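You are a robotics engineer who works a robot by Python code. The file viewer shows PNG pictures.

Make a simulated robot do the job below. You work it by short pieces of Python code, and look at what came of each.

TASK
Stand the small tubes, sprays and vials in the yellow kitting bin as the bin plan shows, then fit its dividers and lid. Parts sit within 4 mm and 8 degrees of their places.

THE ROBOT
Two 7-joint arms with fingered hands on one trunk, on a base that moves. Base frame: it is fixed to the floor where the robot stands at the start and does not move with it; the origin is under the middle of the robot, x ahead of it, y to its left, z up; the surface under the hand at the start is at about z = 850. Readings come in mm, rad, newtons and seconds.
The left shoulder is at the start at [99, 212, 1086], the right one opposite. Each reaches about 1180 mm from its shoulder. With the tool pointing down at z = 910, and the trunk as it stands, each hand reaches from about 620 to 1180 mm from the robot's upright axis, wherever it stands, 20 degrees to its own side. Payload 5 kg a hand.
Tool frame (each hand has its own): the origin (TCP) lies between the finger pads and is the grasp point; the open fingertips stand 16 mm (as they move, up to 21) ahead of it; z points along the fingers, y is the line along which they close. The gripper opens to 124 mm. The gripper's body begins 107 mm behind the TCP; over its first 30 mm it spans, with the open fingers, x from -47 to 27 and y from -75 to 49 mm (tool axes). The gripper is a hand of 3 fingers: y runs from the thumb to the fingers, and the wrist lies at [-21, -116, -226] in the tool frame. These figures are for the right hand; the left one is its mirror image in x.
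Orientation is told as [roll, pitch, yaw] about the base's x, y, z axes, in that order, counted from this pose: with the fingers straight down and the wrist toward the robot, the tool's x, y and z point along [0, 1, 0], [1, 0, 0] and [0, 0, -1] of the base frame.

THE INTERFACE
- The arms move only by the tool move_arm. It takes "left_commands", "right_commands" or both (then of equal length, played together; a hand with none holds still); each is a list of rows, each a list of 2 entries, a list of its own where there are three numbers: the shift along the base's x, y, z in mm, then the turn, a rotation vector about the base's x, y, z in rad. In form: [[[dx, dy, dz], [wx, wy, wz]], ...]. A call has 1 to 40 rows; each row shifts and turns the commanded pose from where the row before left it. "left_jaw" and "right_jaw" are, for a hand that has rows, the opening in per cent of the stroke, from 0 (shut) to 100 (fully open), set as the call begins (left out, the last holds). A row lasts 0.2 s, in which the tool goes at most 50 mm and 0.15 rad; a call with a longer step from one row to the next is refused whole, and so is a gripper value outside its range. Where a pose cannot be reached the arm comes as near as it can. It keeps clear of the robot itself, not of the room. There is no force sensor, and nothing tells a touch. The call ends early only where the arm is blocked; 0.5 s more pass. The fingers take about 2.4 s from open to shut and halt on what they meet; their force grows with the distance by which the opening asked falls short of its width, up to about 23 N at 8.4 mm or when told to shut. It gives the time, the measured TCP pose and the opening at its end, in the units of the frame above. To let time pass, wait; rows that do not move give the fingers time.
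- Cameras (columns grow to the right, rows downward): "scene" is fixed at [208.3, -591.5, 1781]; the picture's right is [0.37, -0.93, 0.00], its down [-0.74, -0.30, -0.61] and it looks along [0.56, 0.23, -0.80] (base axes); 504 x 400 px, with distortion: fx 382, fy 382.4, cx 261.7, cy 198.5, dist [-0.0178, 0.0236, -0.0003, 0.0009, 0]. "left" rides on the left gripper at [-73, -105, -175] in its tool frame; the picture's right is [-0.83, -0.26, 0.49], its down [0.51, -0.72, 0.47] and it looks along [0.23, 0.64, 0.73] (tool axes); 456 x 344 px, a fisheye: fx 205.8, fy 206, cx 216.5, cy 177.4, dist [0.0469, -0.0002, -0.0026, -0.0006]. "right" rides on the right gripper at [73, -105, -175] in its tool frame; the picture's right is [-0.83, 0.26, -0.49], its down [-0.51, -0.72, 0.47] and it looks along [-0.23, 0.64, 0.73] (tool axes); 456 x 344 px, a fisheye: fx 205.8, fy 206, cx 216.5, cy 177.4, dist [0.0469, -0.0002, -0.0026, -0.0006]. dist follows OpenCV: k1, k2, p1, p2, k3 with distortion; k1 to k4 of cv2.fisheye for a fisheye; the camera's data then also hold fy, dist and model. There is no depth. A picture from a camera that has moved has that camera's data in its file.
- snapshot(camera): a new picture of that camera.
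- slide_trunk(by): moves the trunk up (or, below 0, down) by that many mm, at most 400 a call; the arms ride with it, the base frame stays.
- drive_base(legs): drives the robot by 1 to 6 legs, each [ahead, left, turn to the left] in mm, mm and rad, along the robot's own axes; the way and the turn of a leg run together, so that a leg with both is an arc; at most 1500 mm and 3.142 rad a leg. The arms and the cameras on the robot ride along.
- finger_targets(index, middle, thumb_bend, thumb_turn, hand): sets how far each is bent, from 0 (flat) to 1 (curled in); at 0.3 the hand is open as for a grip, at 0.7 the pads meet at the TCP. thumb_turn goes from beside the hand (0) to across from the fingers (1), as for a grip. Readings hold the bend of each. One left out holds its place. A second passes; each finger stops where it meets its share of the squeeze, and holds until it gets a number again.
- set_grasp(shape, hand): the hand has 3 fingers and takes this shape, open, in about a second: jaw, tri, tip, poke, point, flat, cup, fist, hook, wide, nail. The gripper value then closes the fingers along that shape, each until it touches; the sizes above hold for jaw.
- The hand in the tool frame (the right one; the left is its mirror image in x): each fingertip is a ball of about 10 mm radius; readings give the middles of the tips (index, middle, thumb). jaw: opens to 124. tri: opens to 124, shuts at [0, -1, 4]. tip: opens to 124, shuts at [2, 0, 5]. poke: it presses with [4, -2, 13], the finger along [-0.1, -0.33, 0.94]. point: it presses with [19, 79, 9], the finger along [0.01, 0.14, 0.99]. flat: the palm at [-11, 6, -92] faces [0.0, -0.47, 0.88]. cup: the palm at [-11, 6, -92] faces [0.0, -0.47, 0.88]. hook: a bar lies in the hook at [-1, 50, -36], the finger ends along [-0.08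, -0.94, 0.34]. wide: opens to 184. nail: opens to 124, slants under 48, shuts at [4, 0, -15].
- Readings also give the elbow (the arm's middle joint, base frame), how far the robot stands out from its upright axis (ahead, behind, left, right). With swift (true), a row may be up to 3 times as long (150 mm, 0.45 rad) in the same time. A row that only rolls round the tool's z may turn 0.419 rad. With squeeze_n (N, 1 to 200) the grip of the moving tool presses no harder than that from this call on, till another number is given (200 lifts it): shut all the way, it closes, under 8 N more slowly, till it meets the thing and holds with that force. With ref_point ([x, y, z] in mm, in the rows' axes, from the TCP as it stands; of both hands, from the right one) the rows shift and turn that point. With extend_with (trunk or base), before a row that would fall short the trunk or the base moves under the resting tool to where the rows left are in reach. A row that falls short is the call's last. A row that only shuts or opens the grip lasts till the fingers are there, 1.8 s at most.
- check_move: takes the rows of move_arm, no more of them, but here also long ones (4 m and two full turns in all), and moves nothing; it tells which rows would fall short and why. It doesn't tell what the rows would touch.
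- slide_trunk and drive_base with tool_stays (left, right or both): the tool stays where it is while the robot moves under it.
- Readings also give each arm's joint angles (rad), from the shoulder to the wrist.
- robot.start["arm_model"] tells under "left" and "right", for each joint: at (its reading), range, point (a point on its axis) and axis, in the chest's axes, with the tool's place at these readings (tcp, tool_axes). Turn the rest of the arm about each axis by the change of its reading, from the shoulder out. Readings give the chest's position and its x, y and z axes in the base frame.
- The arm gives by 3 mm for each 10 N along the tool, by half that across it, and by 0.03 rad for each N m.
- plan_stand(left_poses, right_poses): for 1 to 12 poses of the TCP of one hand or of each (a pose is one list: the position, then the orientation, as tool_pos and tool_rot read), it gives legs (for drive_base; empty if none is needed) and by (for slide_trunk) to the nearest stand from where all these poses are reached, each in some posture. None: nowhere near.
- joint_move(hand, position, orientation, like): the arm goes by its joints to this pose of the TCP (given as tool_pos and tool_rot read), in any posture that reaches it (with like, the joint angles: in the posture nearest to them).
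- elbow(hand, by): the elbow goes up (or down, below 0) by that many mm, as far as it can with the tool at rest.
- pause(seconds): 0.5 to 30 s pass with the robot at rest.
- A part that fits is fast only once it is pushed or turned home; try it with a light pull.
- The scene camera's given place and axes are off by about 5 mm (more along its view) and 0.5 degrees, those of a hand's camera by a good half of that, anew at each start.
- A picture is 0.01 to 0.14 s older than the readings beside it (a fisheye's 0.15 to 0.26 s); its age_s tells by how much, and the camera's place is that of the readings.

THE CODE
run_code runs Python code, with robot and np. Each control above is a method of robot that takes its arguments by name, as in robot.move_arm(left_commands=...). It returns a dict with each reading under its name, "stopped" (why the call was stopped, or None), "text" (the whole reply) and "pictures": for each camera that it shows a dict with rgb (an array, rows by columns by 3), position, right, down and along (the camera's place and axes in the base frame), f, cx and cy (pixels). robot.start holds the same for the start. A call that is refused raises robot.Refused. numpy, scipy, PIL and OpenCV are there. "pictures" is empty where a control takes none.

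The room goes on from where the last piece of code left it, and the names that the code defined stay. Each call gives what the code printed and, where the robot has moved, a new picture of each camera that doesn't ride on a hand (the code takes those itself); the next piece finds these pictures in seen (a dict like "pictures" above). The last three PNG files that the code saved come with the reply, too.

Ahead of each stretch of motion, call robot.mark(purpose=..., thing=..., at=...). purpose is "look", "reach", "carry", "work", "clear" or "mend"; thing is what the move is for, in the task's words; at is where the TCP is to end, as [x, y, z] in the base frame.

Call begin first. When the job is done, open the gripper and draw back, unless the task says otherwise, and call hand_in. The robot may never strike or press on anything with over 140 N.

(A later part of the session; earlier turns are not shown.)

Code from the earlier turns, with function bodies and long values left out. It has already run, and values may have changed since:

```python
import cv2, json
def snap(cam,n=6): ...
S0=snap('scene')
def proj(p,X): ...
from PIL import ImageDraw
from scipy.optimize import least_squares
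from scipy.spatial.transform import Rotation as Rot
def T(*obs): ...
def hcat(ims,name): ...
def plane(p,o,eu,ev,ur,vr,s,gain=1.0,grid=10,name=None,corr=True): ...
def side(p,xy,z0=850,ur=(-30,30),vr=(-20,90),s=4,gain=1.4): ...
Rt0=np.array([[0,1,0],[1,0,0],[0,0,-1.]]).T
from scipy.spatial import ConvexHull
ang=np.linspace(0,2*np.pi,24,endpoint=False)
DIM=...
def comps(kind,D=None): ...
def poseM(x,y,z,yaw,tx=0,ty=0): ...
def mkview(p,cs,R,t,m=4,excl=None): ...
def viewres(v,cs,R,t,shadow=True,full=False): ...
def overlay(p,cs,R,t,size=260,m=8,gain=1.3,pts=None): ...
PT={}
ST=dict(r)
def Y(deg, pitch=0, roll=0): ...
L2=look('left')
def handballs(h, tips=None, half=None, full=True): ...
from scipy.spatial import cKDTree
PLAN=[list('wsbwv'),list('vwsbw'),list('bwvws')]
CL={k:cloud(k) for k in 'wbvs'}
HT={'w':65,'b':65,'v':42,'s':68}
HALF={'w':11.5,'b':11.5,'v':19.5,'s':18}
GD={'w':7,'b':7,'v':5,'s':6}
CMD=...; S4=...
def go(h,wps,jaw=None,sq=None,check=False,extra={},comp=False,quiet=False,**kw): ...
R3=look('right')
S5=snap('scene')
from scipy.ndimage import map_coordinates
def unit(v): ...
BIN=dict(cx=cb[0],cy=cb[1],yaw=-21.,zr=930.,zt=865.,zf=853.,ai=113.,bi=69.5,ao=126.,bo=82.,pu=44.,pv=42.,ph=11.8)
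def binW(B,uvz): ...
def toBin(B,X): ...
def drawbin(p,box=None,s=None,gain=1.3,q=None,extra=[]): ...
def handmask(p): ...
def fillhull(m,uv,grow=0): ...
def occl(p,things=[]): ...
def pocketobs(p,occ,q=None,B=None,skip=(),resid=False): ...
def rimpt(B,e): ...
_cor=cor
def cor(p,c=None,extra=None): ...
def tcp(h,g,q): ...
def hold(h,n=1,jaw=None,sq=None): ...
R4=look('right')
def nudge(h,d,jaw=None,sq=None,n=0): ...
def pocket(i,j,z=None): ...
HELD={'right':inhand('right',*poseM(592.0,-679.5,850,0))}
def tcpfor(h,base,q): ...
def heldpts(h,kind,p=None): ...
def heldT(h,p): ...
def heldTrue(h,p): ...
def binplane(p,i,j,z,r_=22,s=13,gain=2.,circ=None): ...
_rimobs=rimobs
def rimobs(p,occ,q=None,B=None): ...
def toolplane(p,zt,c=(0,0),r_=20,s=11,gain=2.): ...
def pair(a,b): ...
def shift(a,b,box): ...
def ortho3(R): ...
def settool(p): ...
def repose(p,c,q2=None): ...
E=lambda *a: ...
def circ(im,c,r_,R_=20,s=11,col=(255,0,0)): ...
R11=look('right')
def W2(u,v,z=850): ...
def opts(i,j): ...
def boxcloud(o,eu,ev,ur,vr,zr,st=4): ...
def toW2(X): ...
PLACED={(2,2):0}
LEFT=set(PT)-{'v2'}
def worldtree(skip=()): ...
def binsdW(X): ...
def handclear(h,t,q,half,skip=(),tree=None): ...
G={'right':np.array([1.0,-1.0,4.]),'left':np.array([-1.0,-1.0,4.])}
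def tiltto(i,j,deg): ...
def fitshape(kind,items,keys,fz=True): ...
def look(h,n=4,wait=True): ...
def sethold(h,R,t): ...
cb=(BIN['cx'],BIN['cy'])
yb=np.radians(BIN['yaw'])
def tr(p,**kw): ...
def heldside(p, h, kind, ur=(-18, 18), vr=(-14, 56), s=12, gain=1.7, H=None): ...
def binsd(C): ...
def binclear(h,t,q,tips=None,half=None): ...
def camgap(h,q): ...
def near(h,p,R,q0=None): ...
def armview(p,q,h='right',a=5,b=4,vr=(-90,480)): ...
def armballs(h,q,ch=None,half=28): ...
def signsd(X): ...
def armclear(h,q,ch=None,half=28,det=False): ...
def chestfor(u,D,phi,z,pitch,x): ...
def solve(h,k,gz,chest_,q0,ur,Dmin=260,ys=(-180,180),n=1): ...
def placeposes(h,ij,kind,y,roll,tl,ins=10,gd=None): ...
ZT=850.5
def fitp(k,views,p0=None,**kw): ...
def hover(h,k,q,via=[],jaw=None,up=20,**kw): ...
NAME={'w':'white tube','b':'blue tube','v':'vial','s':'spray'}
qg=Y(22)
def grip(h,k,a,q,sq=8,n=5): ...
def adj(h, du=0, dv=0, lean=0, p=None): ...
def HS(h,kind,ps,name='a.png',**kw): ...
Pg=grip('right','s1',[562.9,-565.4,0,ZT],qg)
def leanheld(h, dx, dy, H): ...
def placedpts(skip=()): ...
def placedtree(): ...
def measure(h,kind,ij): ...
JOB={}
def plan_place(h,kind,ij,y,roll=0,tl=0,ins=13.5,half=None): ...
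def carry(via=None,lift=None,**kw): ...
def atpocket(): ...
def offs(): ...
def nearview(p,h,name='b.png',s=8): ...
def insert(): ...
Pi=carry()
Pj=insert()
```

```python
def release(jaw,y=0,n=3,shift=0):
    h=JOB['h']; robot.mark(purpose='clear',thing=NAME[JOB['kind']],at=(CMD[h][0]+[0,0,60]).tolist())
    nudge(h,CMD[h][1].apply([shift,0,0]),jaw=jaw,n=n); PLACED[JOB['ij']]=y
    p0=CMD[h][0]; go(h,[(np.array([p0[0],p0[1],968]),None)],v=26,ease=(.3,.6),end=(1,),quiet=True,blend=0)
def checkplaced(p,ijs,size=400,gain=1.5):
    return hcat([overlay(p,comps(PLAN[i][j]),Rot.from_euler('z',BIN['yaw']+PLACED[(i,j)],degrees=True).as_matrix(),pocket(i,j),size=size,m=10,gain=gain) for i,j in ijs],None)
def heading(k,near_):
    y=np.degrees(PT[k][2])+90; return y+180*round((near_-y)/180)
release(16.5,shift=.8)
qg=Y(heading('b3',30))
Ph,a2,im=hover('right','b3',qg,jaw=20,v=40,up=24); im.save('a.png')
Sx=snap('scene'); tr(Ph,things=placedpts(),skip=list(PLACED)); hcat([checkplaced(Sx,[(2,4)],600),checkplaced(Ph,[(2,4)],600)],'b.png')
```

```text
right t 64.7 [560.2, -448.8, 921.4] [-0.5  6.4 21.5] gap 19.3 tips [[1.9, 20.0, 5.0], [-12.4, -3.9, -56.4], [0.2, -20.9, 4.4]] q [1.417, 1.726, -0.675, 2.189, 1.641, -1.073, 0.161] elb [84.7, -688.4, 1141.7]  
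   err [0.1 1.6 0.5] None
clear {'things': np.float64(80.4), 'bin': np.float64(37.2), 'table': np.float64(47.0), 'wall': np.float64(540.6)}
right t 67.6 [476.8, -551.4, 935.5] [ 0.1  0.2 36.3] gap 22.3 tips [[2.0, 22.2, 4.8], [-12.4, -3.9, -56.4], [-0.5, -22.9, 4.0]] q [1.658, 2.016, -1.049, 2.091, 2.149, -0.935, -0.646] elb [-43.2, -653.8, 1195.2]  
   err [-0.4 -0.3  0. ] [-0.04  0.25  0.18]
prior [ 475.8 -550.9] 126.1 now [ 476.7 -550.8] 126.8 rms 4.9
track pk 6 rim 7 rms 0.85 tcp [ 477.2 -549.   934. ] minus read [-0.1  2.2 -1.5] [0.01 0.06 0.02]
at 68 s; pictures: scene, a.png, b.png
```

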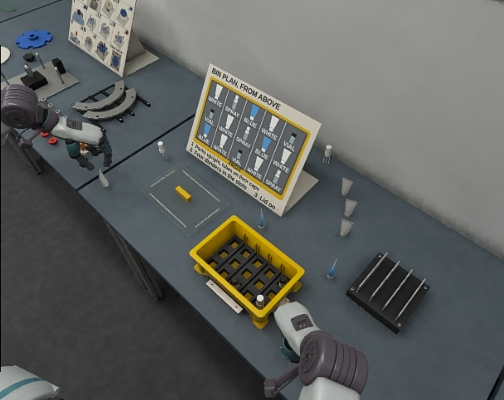

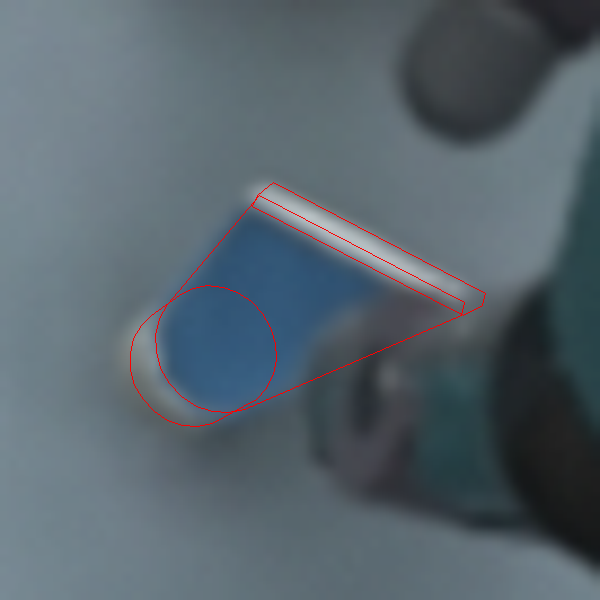

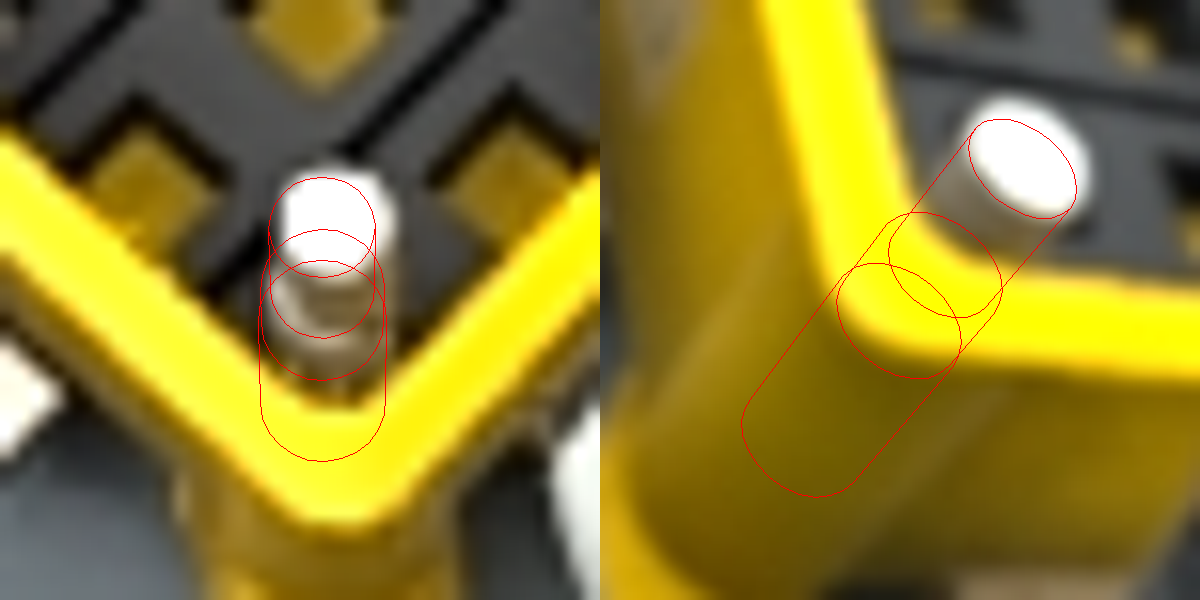

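```python
print([(a_[0],(a_[1]-proj(cor(Sx),pocket(*a_[0],BIN['zt']))[0]).round(2).tolist()) for a_ in pocketobs(Sx,occl(Sx,placedpts()),skip=list(PLACED))])
print(T((Sx,proj(cor(Sx),pocket(2,4)+[0,0,68])[0]+np.array([17,-7])/13.6),(Ph,proj(cor(Ph),pocket(2,4)+[0,0,68])[0]+np.array([8,-12])/8.3)),pocket(2,4)+[0,0,68])
qg=Y(heading('b3',30)+.3)
Pg=grip('right','b3',[476.5,-550.6,a2[2],ZT],qg); print(HELD['right'][1]); HS('right','b',[Pg],gain=1.6,vr=(-26,82),s=10,ur=(-24,24))
```

```text
[((0, 0), [1.03, -0.02]), ((0, 1), [1.04, -0.16]), ((0, 2), [1.09, -0.14]), ((0, 3), [0.96, -0.27]), ((1, 0), [1.01, -0.06]), ((1, 1), [1.05, -0.14]), ((1, 2), [1.12, -0.21]), ((1, 3), [1.09, -0.25])]
(array([ 551.8, -453.8,  924.3]), [[-0.7, 0.1], [0.9, 0.7]]) [ 551.82400032 -452.29961146  920.34124318]
right t 71.3 [476.7, -550.5, 911.5] [ 0.1  0.2 36.3] gap 1.4 tips [[3.0, 9.7, 5.1], [-11.5, -3.9, -69.8], [-1.3, -11.3, 3.2]] q [1.648, 2.011, -1.093, 2.1, 2.133, -0.888, -0.661] elb [-38.9, -658.1, 1192.6]  
   err [-1.2  0.3  0. ]
[ 0.87596442 -0.75801516 61.00539402]
at 71 s; pictures: scene, a.png
```

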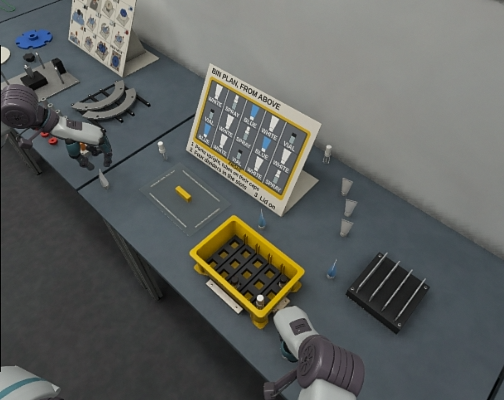

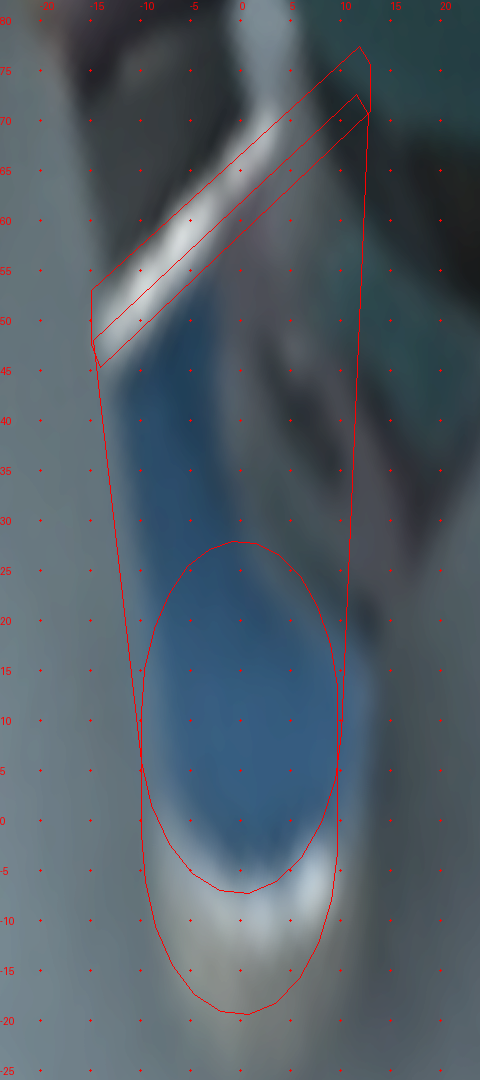

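```python
Sy=snap('scene')
for n,b in dict(sign=(215,90,290,180),lid=(160,175,205,215),rack=(370,250,400,270),cleat=(205,283,240,312),binback=(215,212,262,250),binleft=(185,235,215,275),far=(10,25,60,75)).items(): print(n,shift(S0,Sy,b),shift(S0,S5,b))
```

```text
sign (array([-0., -0.], dtype=float32), 1.0) (array([0., 0.], dtype=float32), 1.0)
lid (array([0.04, 0.05], dtype=float32), 0.99) (array([0.05, 0.08], dtype=float32), 0.99)
rack (array([ 0.01, -0.05], dtype=float32), 0.99) (array([-0.01, -0.06], dtype=float32), 1.0)
cleat (array([ 0.38, -0.1 ], dtype=float32), 0.97) (array([0.  , 0.01], dtype=float32), 1.0)
binback (array([0.91, 0.02], dtype=float32), 0.99) (array([-0.04,  0.  ], dtype=float32), 1.0)
binleft (array([ 1.09, -0.02], dtype=float32), 0.99) (array([-0.01, -0.03], dtype=float32), 1.0)
far (array([-0.13,  0.01], dtype=float32), 0.79) (array([-0.13, -0.01], dtype=float32), 0.79)
at 71 s; pictures: none, as the robot has not moved
```

```python
BIN0=dict(BIN)
def binfit(p,things=[],apply=True):
    global cb,yb
    occ=occl(p,things); B=dict(BIN); q=cor(p)
    for _ in range(2):
        pk=pocketobs(p,occ,B=B,skip=list(PLACED)); rim=rimobs(p,occ,B=B)
        def f(x):
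            b=dict(B,cx=x[0],cy=x[1],yaw=x[2]); r=[]
            if pk: r.append((proj(q,binW(b,[[(j-2)*b['pu'],(1-i)*b['pv'],b['zt']] for (i,j),_,_ in pk]))-[a[1] for a in pk]).ravel()/.15)
            r.append(((proj(q,binW(b,[rimpt(b,a[0]) for a in rim]))-[a[1] for a in rim])*[a[2] for a in rim]).sum(1)/.4)
            return np.concatenate(r)
        s=least_squares(f,[B['cx'],B['cy'],B['yaw']],loss='soft_l1'); B.update(cx=s.x[0],cy=s.x[1],yaw=s.x[2])
    print('bin',s.x.round(2),'moved (u,v)',toBin(BIN,[s.x[0],s.x[1],0])[0,:2].round(2),len(pk),len(rim))
    if apply: BIN.update(B)
binfit(S4,apply=False); binfit(Sy,placedpts())
def fitheld(h,kind,p,things=[],it=4,w=3.0,prior=(1.5,1.5,4,4,10),verbose=True):
    # silhouette edges -> shift of the grip point (2), tilt (2), turn (1)
    q=_cor(p); Rt=p['tool'][1].as_matrix()@Rt0; R0_=Rt@HELD[h][0]; t0_=p['tool'][0]+Rt@HELD[h][1]; g=t0_+R0_[:,2]*(HT[kind]-GD[kind]); cs=comps(kind); P=np.vstack(cs)
    e1=unit(np.cross(Rt[:,1],R0_[:,2])); e2=np.cross(R0_[:,2],e1); img=p['rgb'].astype(float); occ=handmask(p)
    for X in things: fillhull(occ,proj(cor(p),X),2)
    def pose(x):
        L=Rot.from_rotvec(np.radians(e1*x[2]+e2*x[3]+R0_[:,2]*x[4])).as_matrix(); return L@R0_,g+e1*x[0]+e2*x[1]+L@(t0_-g)
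    x=np.zeros(5)
    for k in range(it):
        R,t=pose(x); uv=proj(q,P@R.T+t); vs=ConvexHull(uv).vertices; obs=[]
        for a,b in zip(vs,np.roll(vs,-1)):
            L=np.linalg.norm(uv[b]-uv[a]); tt=(uv[b]-uv[a])/L; n=np.array([tt[1],-tt[0]])
            for s in (np.arange(max(1,int(L/2)))+.5)/max(1,int(L/2)):
                u=uv[a]+(uv[b]-uv[a])*s
                if occ[int(u[1]+.5),int(u[0]+.5)]: continue
                ww=w if k<it-2 else 2; ss=np.arange(-ww-.75,ww+.76,.25)
                pr=np.stack([map_coordinates(img[...,c],[u[1]+ss*n[1],u[0]+ss*n[0]],order=1,mode='nearest') for c in range(3)],1)
                gr=np.linalg.norm(pr[6:]-pr[:-6],axis=1); i=gr.argmax()
                if 0<i<len(gr)-1 and gr[i]>9:
                    m=gr>gr[i]*.8; m&=np.abs(np.arange(len(gr))-i)<5; obs.append((P[a]+(P[b]-P[a])*s,u+n*np.average(ss[3:-3][m],weights=gr[m]-gr[i]*.79),n))
        X=np.array([o[0] for o in obs]); U=np.array([o[1] for o in obs]); N=np.array([o[2] for o in obs])
        def f(x):
            R,t=pose(x); return np.concatenate([((proj(q,X@R.T+t)-U)*N).sum(1)/.5,x/np.array(prior)])
        s=least_squares(f,x,loss='cauchy'); x=s.x
    R,t=pose(x); HELD[h]=(Rt.T@R,Rt.T@(t-p['tool'][0]))
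    if verbose: print('held fit',x.round(1),'n',len(obs),'med',np.median(np.abs(s.fun[:-5])*.5).round(2),'foot',HELD[h][1].round(1))
fitheld('right','b',Pg,w=4); HS('right','b',[Pg],gain=1.6,vr=(-26,82),s=10,ur=(-24,24))
```

```text
bin [ 622.73 -384.29  -20.58] moved (u,v) [-0.21  0.23] 8 52
bin [ 623.86 -386.9   -20.48] moved (u,v) [1.84 2.21] 8 40
held fit [ 1.8  0.2  4.2 -3.9  0.5] n 19 med 0.2 foot [-4.7  3.6 60.7]
at 71 s; pictures: a.png
```

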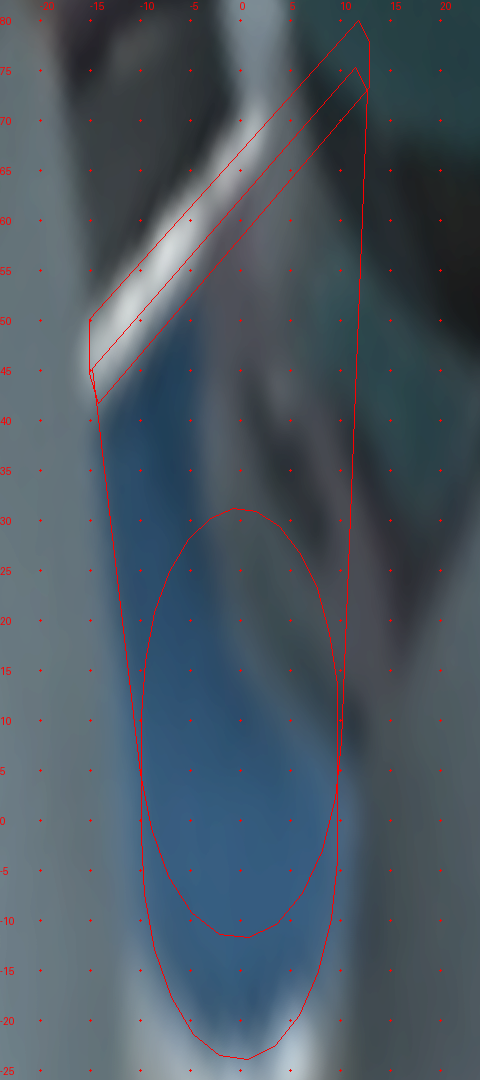

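```python
def tightmask(p):
    # hand outline without margin, from the ball model
    m=np.zeros(p['rgb'].shape[:2],np.uint8); q=_cor(p); h=p['cam']; Rt=p['tool'][1].as_matrix()@Rt0
    C,Rr=handballs(h,p['tips'],full=False); th=C[:,1]<0
    for c,r_ in zip(C[th]@Rt.T+p['tool'][0],Rr[th]):
        d=unit(c-q['position']); e1=unit(np.cross(d,[.3,.2,1])); e2=np.cross(d,e1)
        cv2.fillConvexPoly(m,proj(q,c+(r_+3)*(np.cos(ang)[:,None]*e1+np.sin(ang)[:,None]*e2)).round().astype(np.int32),1)
    return m>0
def fitheld(h,kind,p,starts=((0,0),),prior=(2,2,6,6,12),shadow=True,apply=True,excl=None):
    pp=dict(p); pp['name']=None; Rt=p['tool'][1].as_matrix()@Rt0; R0_=Rt@HELD[h][0]; t0_=p['tool'][0]+Rt@HELD[h][1]; g=t0_+R0_[:,2]*(HT[kind]-GD[kind]); cs=comps(kind)
    e1=unit(np.cross(R0_[:,2],Rt[:,1])); e2=np.cross(e1,R0_[:,2]); q=_cor(p)
    def pose(x):
        L=Rot.from_rotvec(np.radians(e1*x[2]+e2*x[3]+R0_[:,2]*x[4]*3)).as_matrix(); return L@R0_,g+e1*x[0]+e2*x[1]+L@(t0_-g)
    best=None
    for s0 in starts:
        x=np.array([0,0,s0[0],s0[1],0.])
        for it in range(2):
            R,t=pose(x); ex=tightmask(p); idx=handmask(p); inside=np.zeros_like(ex); fillhull(inside,proj(q,np.vstack(cs)@R.T+t),0); ex|=idx&~inside
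            if excl is not None: ex|=excl
            v=mkview(pp,cs,R,t,m=5,excl=ex)
            s=least_squares(lambda a: np.concatenate([viewres(v,cs,*pose(a-100),shadow=shadow),(a-100)*[1,1,1,1,3]/np.array(prior)*15]),x+100,diff_step=2e-3,loss='soft_l1',f_scale=6,max_nfev=15); x=s.x-100
        c=s.cost/len(s.fun)
        if best is None or c<best[0]: best=(c,x)
    R,t=pose(best[1]); H=(Rt.T@R,Rt.T@(t-p['tool'][0])); print('held fit',(best[1]*[1,1,1,1,3]).round(1),'cost',round(best[0],1),'foot',H[1].round(1))
    if apply: HELD[h]=H
sethold('right',*poseM(476.5,-550.6,ZT,a2[2]))
fitheld('right','b',Pg,starts=((0,0),(4,0),(-4,0))); HS('right','b',[Pg],gain=1.6,vr=(-26,82),s=10,ur=(-24,24))
```

```text
held fit [-1.3 -0.2 -0.  -0.1  1.5] cost 8.8 foot [-0.5 -1.  61. ]
at 71 s; pictures: a.png
```

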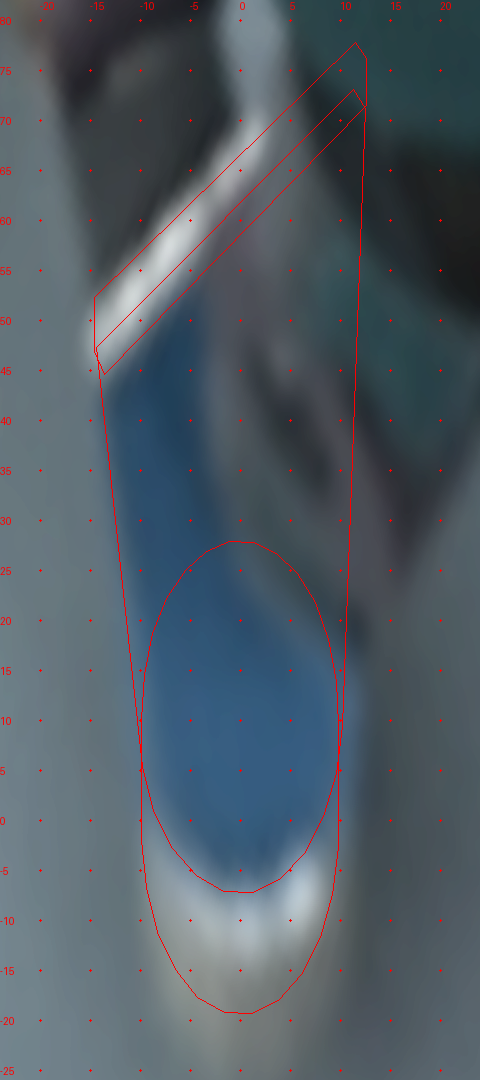

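```python
L2b=L2
hcat([side(p,PT[k],z0=ZT,ur=(-22,22),vr=(-28,80),s=8,gain=1.7) for p,k in((R11,'b1'),(R3,'b2'),(R4,'b3'),(R4,'b2'))],'b.png')
DIM['tube']=dict(H=64.5,W=16.3,rc=9.8,hc=15,rb=10.2,hk=4)
sethold('right',*poseM(476.5,-550.6,ZT,a2[2]))
fitheld('right','b',Pg,starts=((0,0),(4,0),(-4,0))); HS('right','b',[Pg],gain=1.6,vr=(-26,82),s=10,ur=(-24,24))
hcat([overlay(p,comps('b'),*poseM(PT[k][0],PT[k][1],ZT,PT[k][2]),size=460,gain=1.6) for p,k in((R11,'b1'),(R4,'b3'),(R4,'b2'))],'c.png')
```

```text
held fit [-1.   0.1  1.7  0.8  4.7] cost 8.9 foot [ 0.6 -2.4 61. ]
at 71 s; pictures: b.png, a.png, c.png
```

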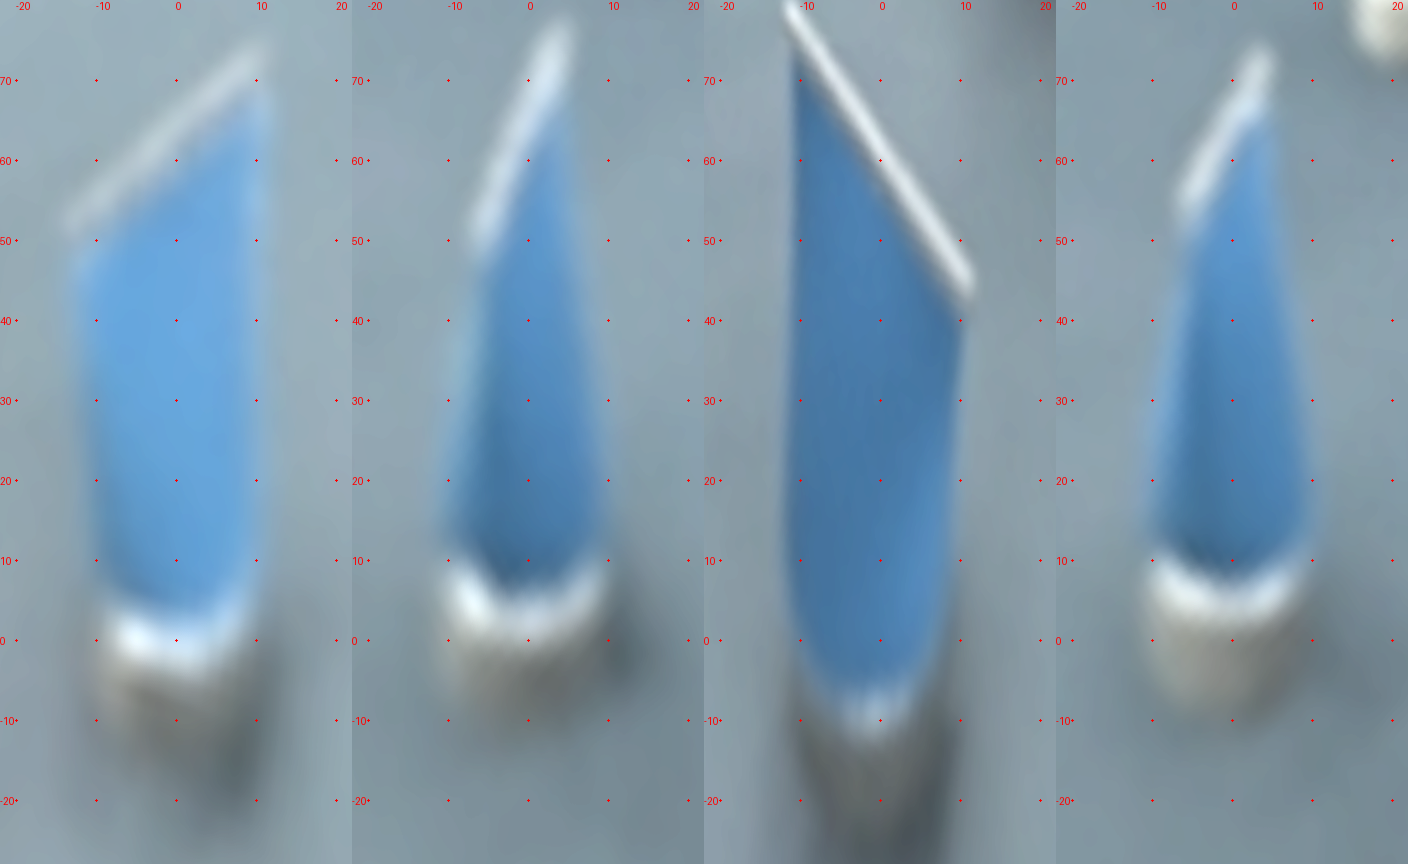

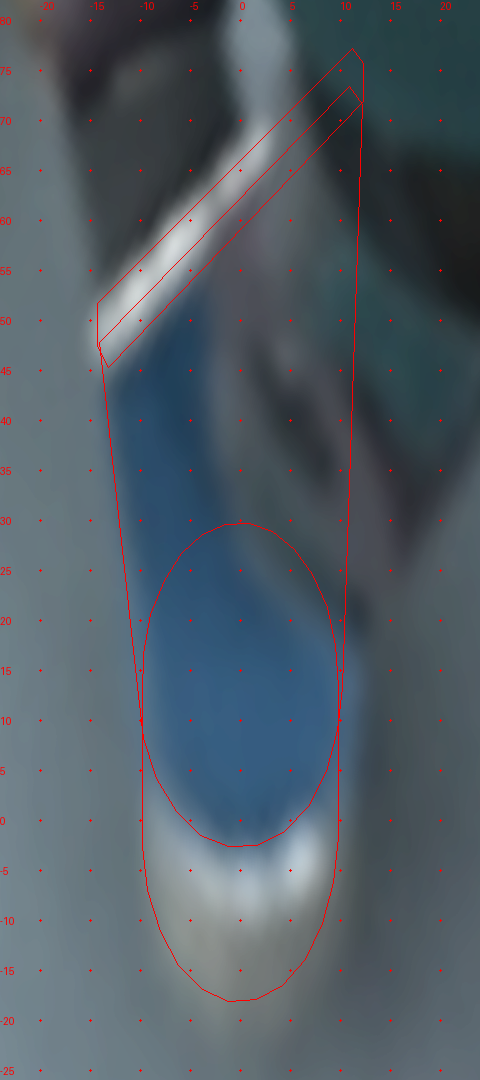

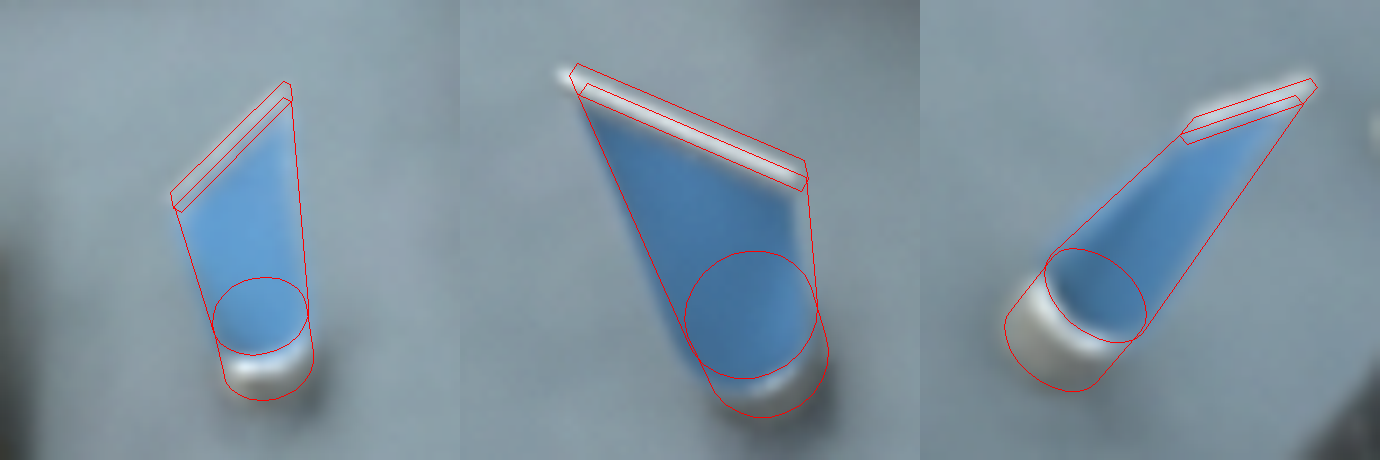

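```python
DIM['tube']=dict(H=64.5,W=16.3,rc=10.2,hc=15,rb=10.4,hk=4); HT.update(w=64.5,b=64.5); BIN['zf']=BIN['zt']-13.5
fitheld('right','b',Pg)
def plan_place(h,kind,ij,y,roll=0,tl=0,ins=12.5,half=None):
    Tl=tiltto(*ij,tl) if tl else Rot.identity(); q=Y(BIN['yaw']+y,0,roll); ax=q.as_matrix()@Rt0@HELD[h][0][:,2]
    q=Tl*Rot.from_rotvec(np.cross(ax,[0,0,1]))*q; ax=q.as_matrix()@Rt0@HELD[h][0][:,2]
    base=pocket(*ij,BIN['zt']-ins/2)-ax*ins/2; t=tcpfor(h,base,q); half=half or HALF[kind]+3.5
    C,Rr=handballs(h,half=half); X=C@(q.as_matrix()@Rt0).T+t
    print('tilt',np.degrees(np.arccos(ax[2])).round(1),'bin',binclear(h,t,q,half=half),'parts',(placedtree().query(X)[0]-Rr).min().round(1))
    JOB.update(h=h,kind=kind,ij=ij,q=q,ax=ax,base=base,t=t,up=ins+4+2*(tl>0)); return t,q,ax
plan_place('right','b',(1,3),90)
Pi=carry(); HS('right','b',[Pg,Pi],gain=1.6,vr=(-28,80),s=10,ur=(-24,24)); nearview(Pi,'right')
```

```text
held fit [-0.1  0.1 -0.2 -0.   0.3] cost 9.0 foot [ 0.5 -2.1 61. ]
tilt 0.0 bin (np.float64(30.4), array([  1., -28., -28.])) parts 25.9
right t 73.9 [608.8, -426.7, 931.4] [-0.7 -1.3 69.7] gap 1.9 tips [[3.0, 9.7, 5.1], [-11.9, -3.3, -71.2], [0.4, -12.3, 3.0]] q [1.524, 1.466, -0.7, 1.902, 2.049, -1.304, -0.827] elb [174.5, -686.4, 1063.4]  
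   err [ 0.3  0.9 -0.5] [-0.06 -0.12  0.14]
track pk 4 rim 25 rms 2.54 tcp [ 608.5 -427.8  931.2] minus read [-0.  -0.2 -0.7] [ 0.07  0.04 -0.04]
foot off (u,v,z) [ 0.09  0.17 -0.66]
at 74 s; pictures: scene, a.png, b.png
```

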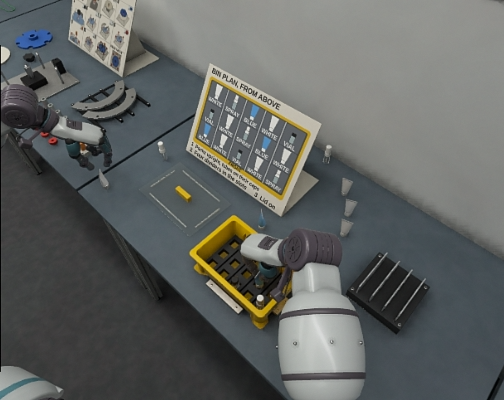

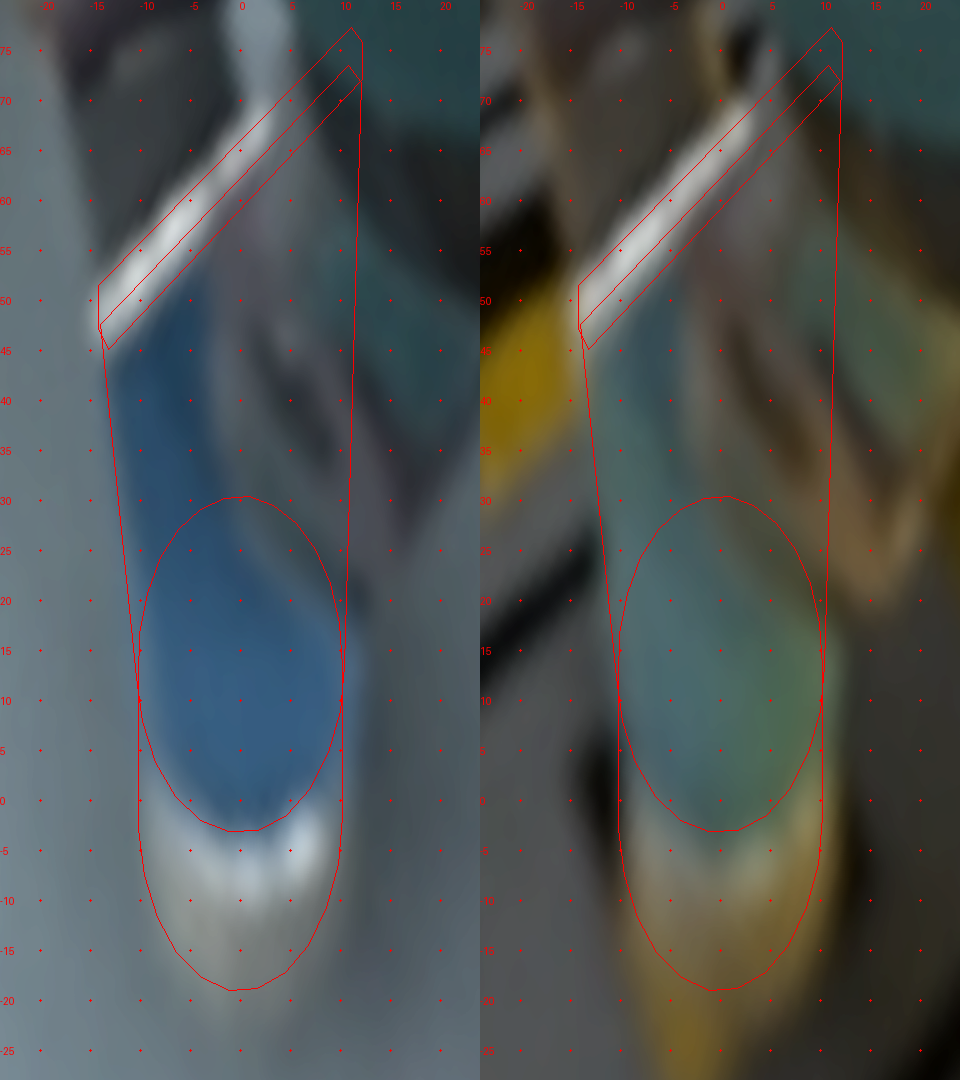

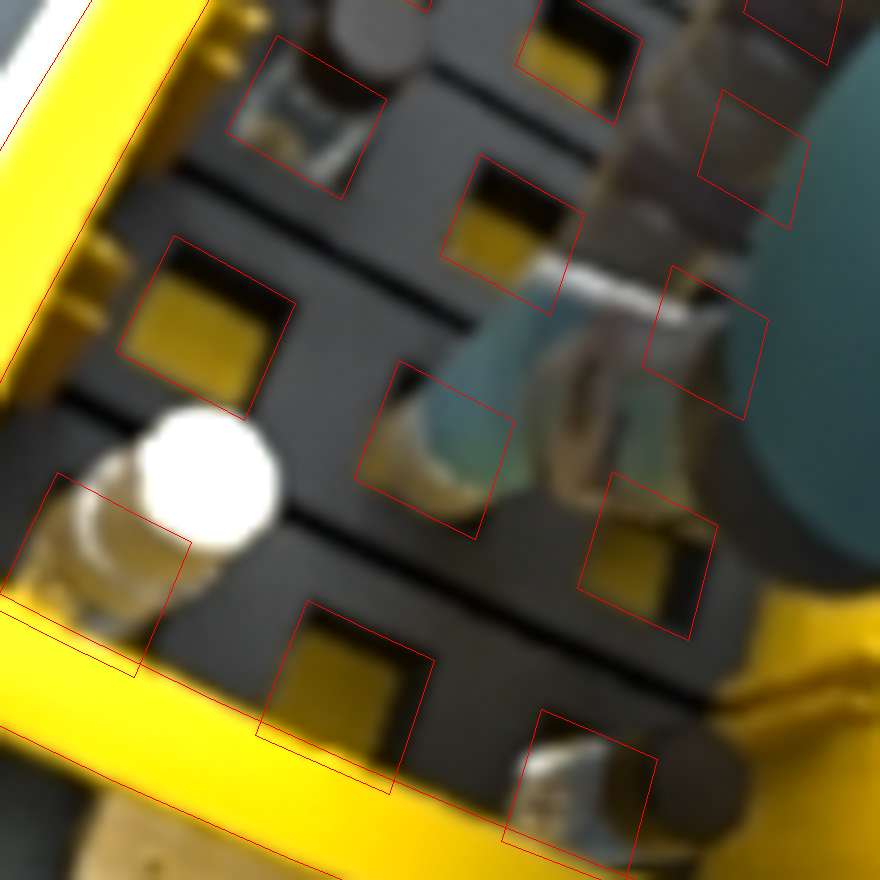

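```python
def rimobs(p,occ,q=None,B=None):
    q=q or cor(p); B=B or BIN; cB=toBin(B,q['position'])[0]; out=[]
    for a in _rimobs(p,occ,q,B):
        kind,ax,sg,t=a[0]; X=rimpt(B,a[0]); s=sg*(cB[ax]-X[ax])/(cB[2]-X[2])
        if kind=='i' and -.25<s<(.45 if ax==0 else .15): continue
        if kind=='o' and ax==1 and sg==-1 and abs(t)<75 and s>-.6: continue   # white cleat behind it
        out.append(a)
    return out
def report(p,things,skip):
    q_=cor(p); occ=occl(p,things); D={}
    for a in rimobs(p,occ): D.setdefault(a[0][:3],[]).append(float(((proj(q_,binW(BIN,rimpt(BIN,a[0])))[0]-a[1])@a[2]).round(1)))
    print(D); print([(a[0],(proj(q_,pocket(*a[0],BIN['zt']))[0]-a[1]).round(2).tolist()) for a in pocketobs(p,occ,skip=skip)])
th=[heldpts('right','b',Pi)]+placedpts(); tr(Pi,things=th,skip=list(PLACED)+[(1,3)]); report(Pi,th,list(PLACED)+[(1,3)]); offs(); nearview(Pi,'right')
```

```text
track pk 4 rim 15 rms 0.54 tcp [ 608.3 -427.6  931.3] minus read [-0.2  0.1 -0.6] [ 0.02  0.02 -0.02]
{('i', 0, -1): [0.1, 0.2, 0.2, 0.1], ('i', 1, 1): [-0.4, -0.6], ('o', 0, -1): [-0.2, -0.2, -0.1, -0.1], ('o', 1, -1): [0.4, 0.4, 0.3], ('o', 1, 1): [-0.0, 0.0]}
[((1, 0), [0.0, 0.13]), ((1, 1), [-0.12, -0.03]), ((2, 0), [0.16, 0.01]), ((2, 3), [-0.28, 0.01])]
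foot off (u,v,z) [-0.04 -0.09 -0.58]
at 74 s; pictures: b.png
```

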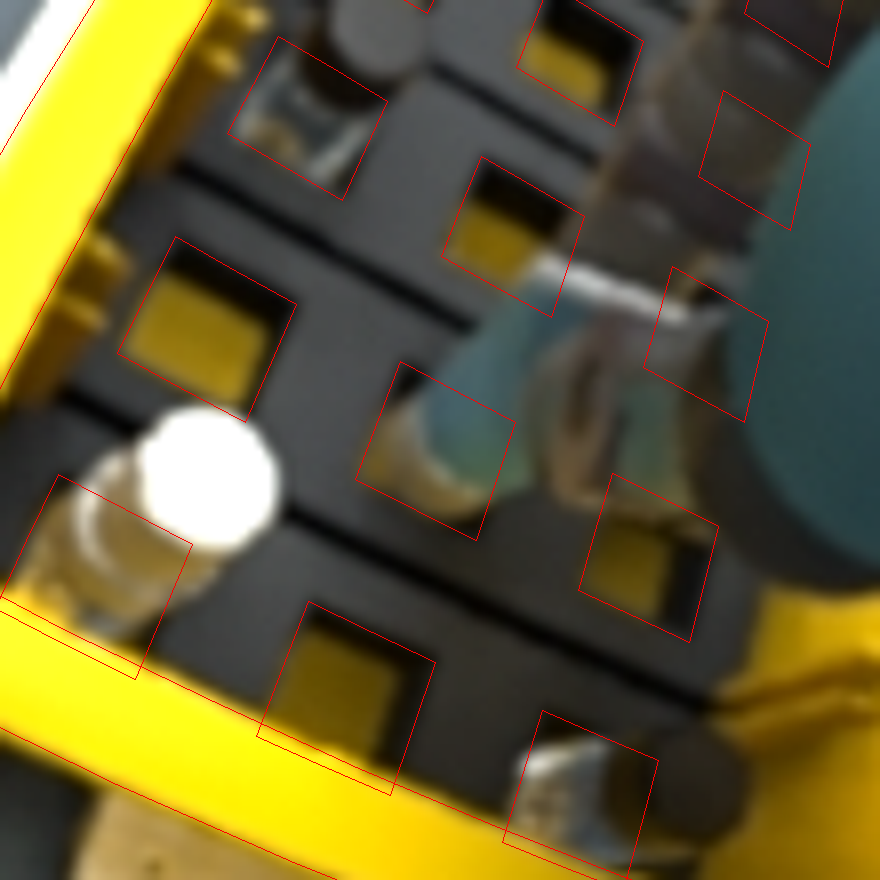

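```python
adj('right',du=.7,dv=-2,p=Pi)
Pj=insert(); HS('right','b',[Pi,Pj],gain=1.6,vr=(-28,80),s=8,ur=(-24,24)); nearview(Pj,'right',s=6)
```

```text
held [ 0.53 -3.43 60.96]
foot off (u,v,z) [ 1.31 -0.15 -0.58]
track pk 3 rim 15 rms 0.45 tcp [ 608.8 -426.1  915.8] minus read [-0.4  0.4 -0.2] [ 0.02  0.01 -0.01]
foot off (u,v,z) [-0.21 -0.28  0.41] 1.9
at 76 s; pictures: scene, a.png, b.png
```

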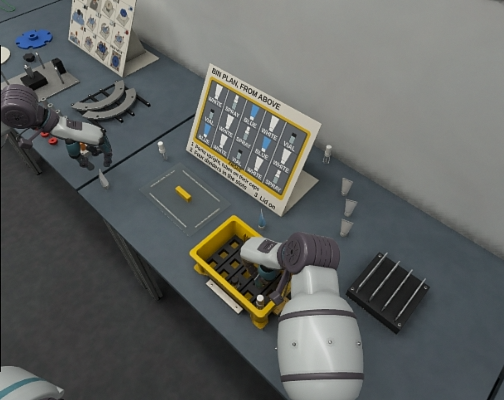

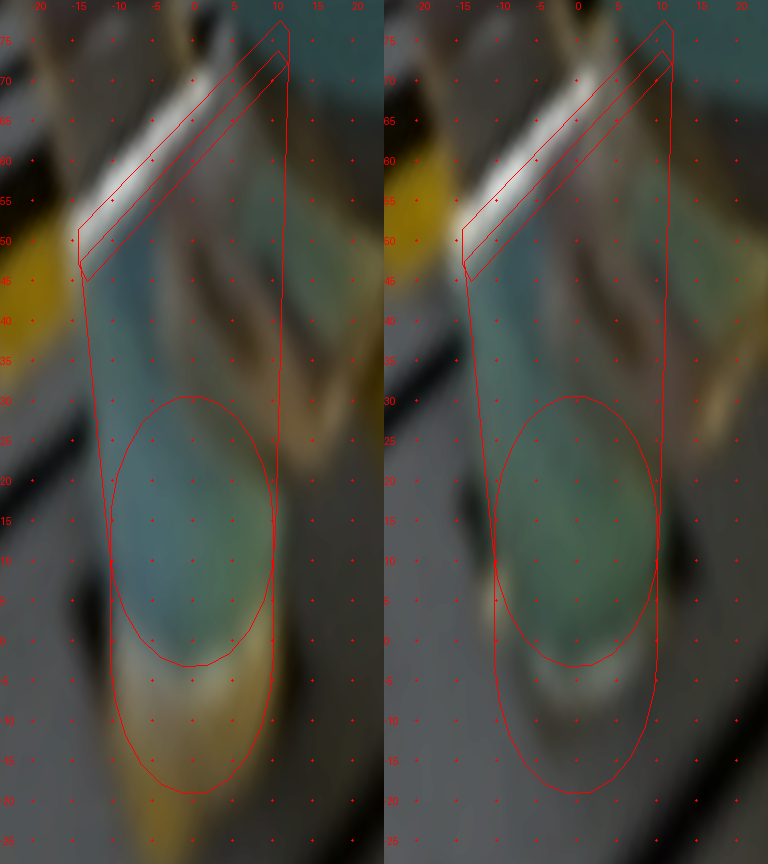

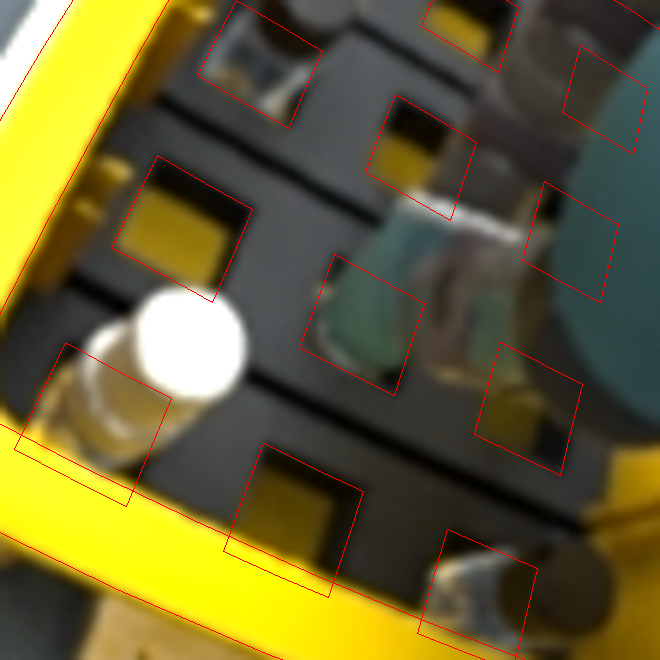

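```python
for y in(45,50,55): near('right',[*PT['w4'][:2],930],Y(y))
release(9)
qg=Y(52)
Ph,a2,im=hover('right','w4',qg,jaw=20,v=45,up=24); im.save('a.png'); print(camgap('right',ST['right_joint angles']))
Sx=snap('scene'); binfit(Sx,placedpts(),apply=False); checkplaced(Sx,[(1,3)],500).save('b.png')
```

```text
[ 1.93  1.91 -1.25  1.77  2.2  -1.23 -0.99] err 0.0 margin 0.66 elbow [ -20. -675. 1133.] cam (70, 82)
[ 1.92  1.89 -1.24  1.74  2.23 -1.28 -1.07] err 0.0 margin 0.64 elbow [ -11. -678. 1132.] cam (76, 76)
[ 1.89  1.87 -1.22  1.72  2.25 -1.33 -1.16] err 0.0 margin 0.61 elbow [  -1. -680. 1133.] cam (81, 71)
right t 78.0 [609.5, -424.8, 917.0] [-0.7 -1.3 69.7] gap 8.3 tips [[1.4, 15.0, 6.5], [-12.4, -4.0, -57.1], [-1.0, -15.7, 3.7]] q [1.499, 1.47, -0.709, 1.908, 2.042, -1.272, -0.841] elb [168.9, -681.4, 1064.7]  
   err [0.4 1.7 1.1] None
clear {'things': np.float64(149.2), 'bin': np.float64(137.4), 'table': np.float64(46.5), 'wall': np.float64(502.5)}
right t 81.5 [480.7, -668.5, 932.7] [ 0.1 -0.2 52.1] gap 22.9 tips [[1.8, 22.7, 6.4], [-12.4, -4.0, -57.1], [-0.6, -23.6, 3.8]] q [1.574, 1.93, -1.019, 1.721, 2.368, -1.216, -1.199] elb [-1.4, -670.2, 1184.9]  
   err [-0.4 -0.7 -2.3] [ 0.17 -0.06  0.14]
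prior [ 479.7 -668. ] -28.7 now [ 470.6 -663.8] -37.1 rms 9.4
(74, 78)
bin [ 623.65 -387.07  -20.48] moved (u,v) [ 0.23 -0.14] 6 40
at 82 s; pictures: scene, a.png, b.png
```

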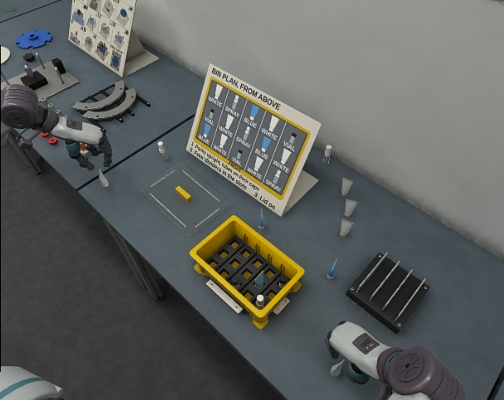

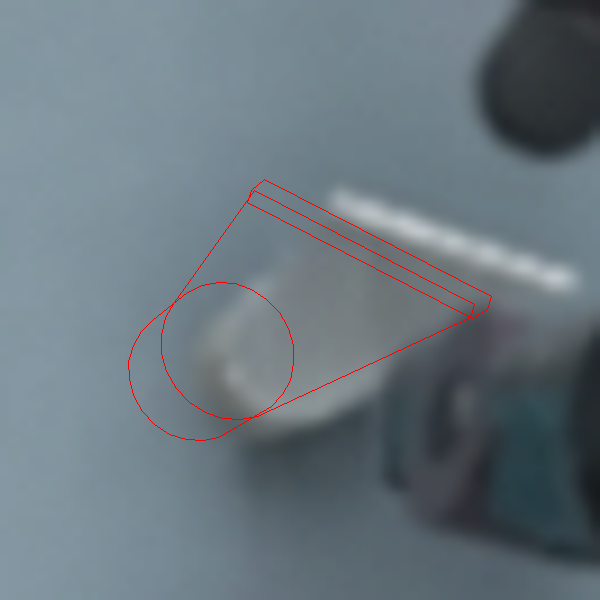

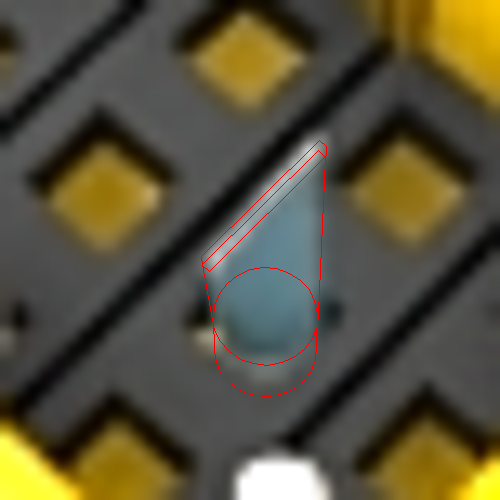

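```python
def crimpview(p,a,s=12,gain=1.5):
    y=a[2]; c=np.array([a[0],a[1],ZT+HT['w']-1.2]); im=plane(p,c,[np.cos(y),np.sin(y),0],[-np.sin(y),np.cos(y),0],(-25,25),(-15,15),s,gain,grid=5); d=ImageDraw.Draw(im)
    d.rectangle([(25-16.3)*s,(15-1.2)*s,(25+16.3)*s,(15+1.2)*s],outline=(0,255,0)); return im
hcat([crimpview(Ph,PT['w4']),overlay(Ph,comps('w'),*poseM(*PT['w4'][:2],ZT,PT['w4'][2]),size=500,m=10,gain=1.6)],'a.png')
```

```text
at 82 s; pictures: a.png
```

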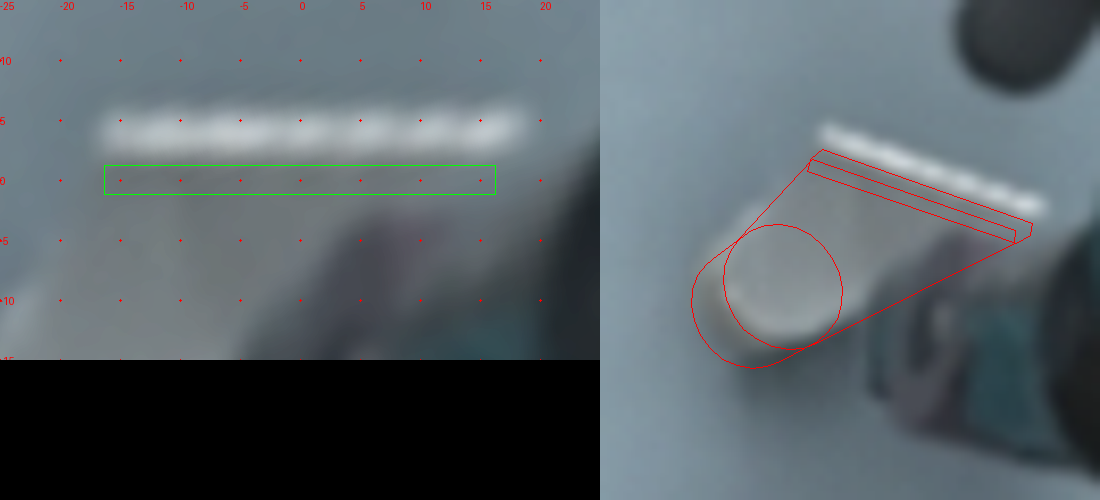

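```python
def shifted(a,al,no,dy=0):
    y=a[2]; return np.array([a[0]+al*np.cos(y)-no*np.sin(y),a[1]+al*np.sin(y)+no*np.cos(y),y+np.radians(dy),ZT])
Pg=grip('right','w4',shifted(PT['w4'],.5,2.3),Y(53)); print(HELD['right'][1]); HS('right','w',[Pg],gain=1.8,vr=(-28,80),s=9,ur=(-24,24))
```

```text
right t 85.0 [483.7, -667.0, 911.1] [ 0.1 -0.1 53.1] gap 0.8 tips [[2.9, 8.8, 6.5], [-12.3, -3.4, -68.1], [0.0, -14.2, 4.6]] q [1.571, 1.918, -1.056, 1.724, 2.367, -1.189, -1.232] elb [3.2, -673.4, 1179.1]  
   err [ 1.1 -1.   0.1]
[ 0.87997516 -1.05952352 60.50085168]
at 85 s; pictures: scene, a.png
```

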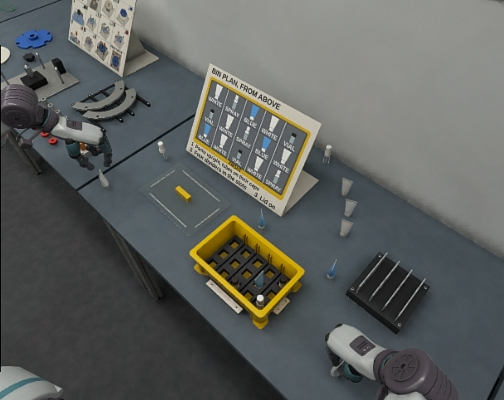

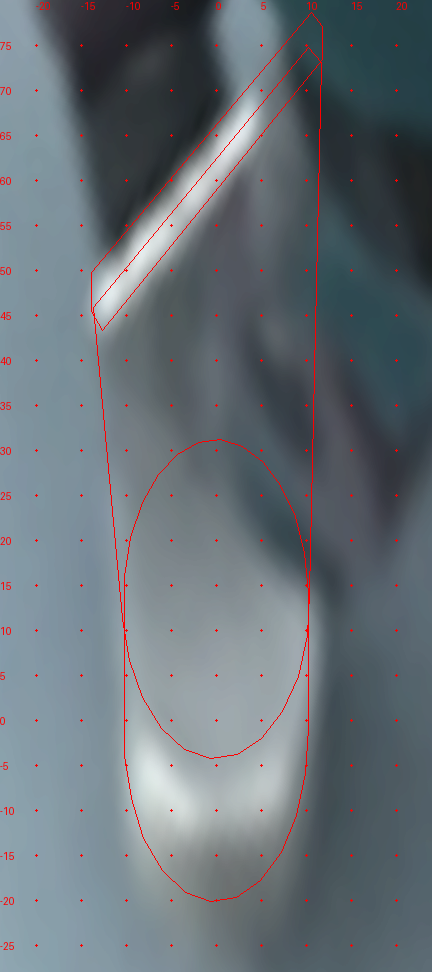

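```python
adj('right',du=.7,dv=-3,p=Pg); leanheld('right',0,.8,64)
plan_place('right','w',(2,3),85)
Pi=carry(); HS('right','w',[Pg,Pi],gain=1.6,vr=(-28,80),s=9,ur=(-24,24)); nearview(Pi,'right',s=7)
```

```text
held [ 1.21 -2.82 60.5 ]
tilt 0.0 bin (np.float64(12.4), array([  1., -25., -19.])) parts 3.9
right t 87.9 [571.5, -412.4, 931.3] [ 0.1 -0.7 64.6] gap 0.8 tips [[2.9, 8.8, 6.5], [-12.0, -3.7, -70.8], [0.8, -14.2, 2.9]] q [1.426, 1.58, -0.642, 2.03, 2.066, -1.19, -0.724] elb [131.7, -691.2, 1092.1]  
   err [ 0.6 -0.1 -0.1] [-0.03  0.01  0.05]
track pk 0 rim 24 rms 0.46 tcp [ 571.1 -412.1  930.7] minus read [ 0.2  0.2 -0.7] [ 0.02  0.01 -0.01]
foot off (u,v,z) [-0.28  0.3  -0.71]
at 88 s; pictures: scene, a.png, b.png
```

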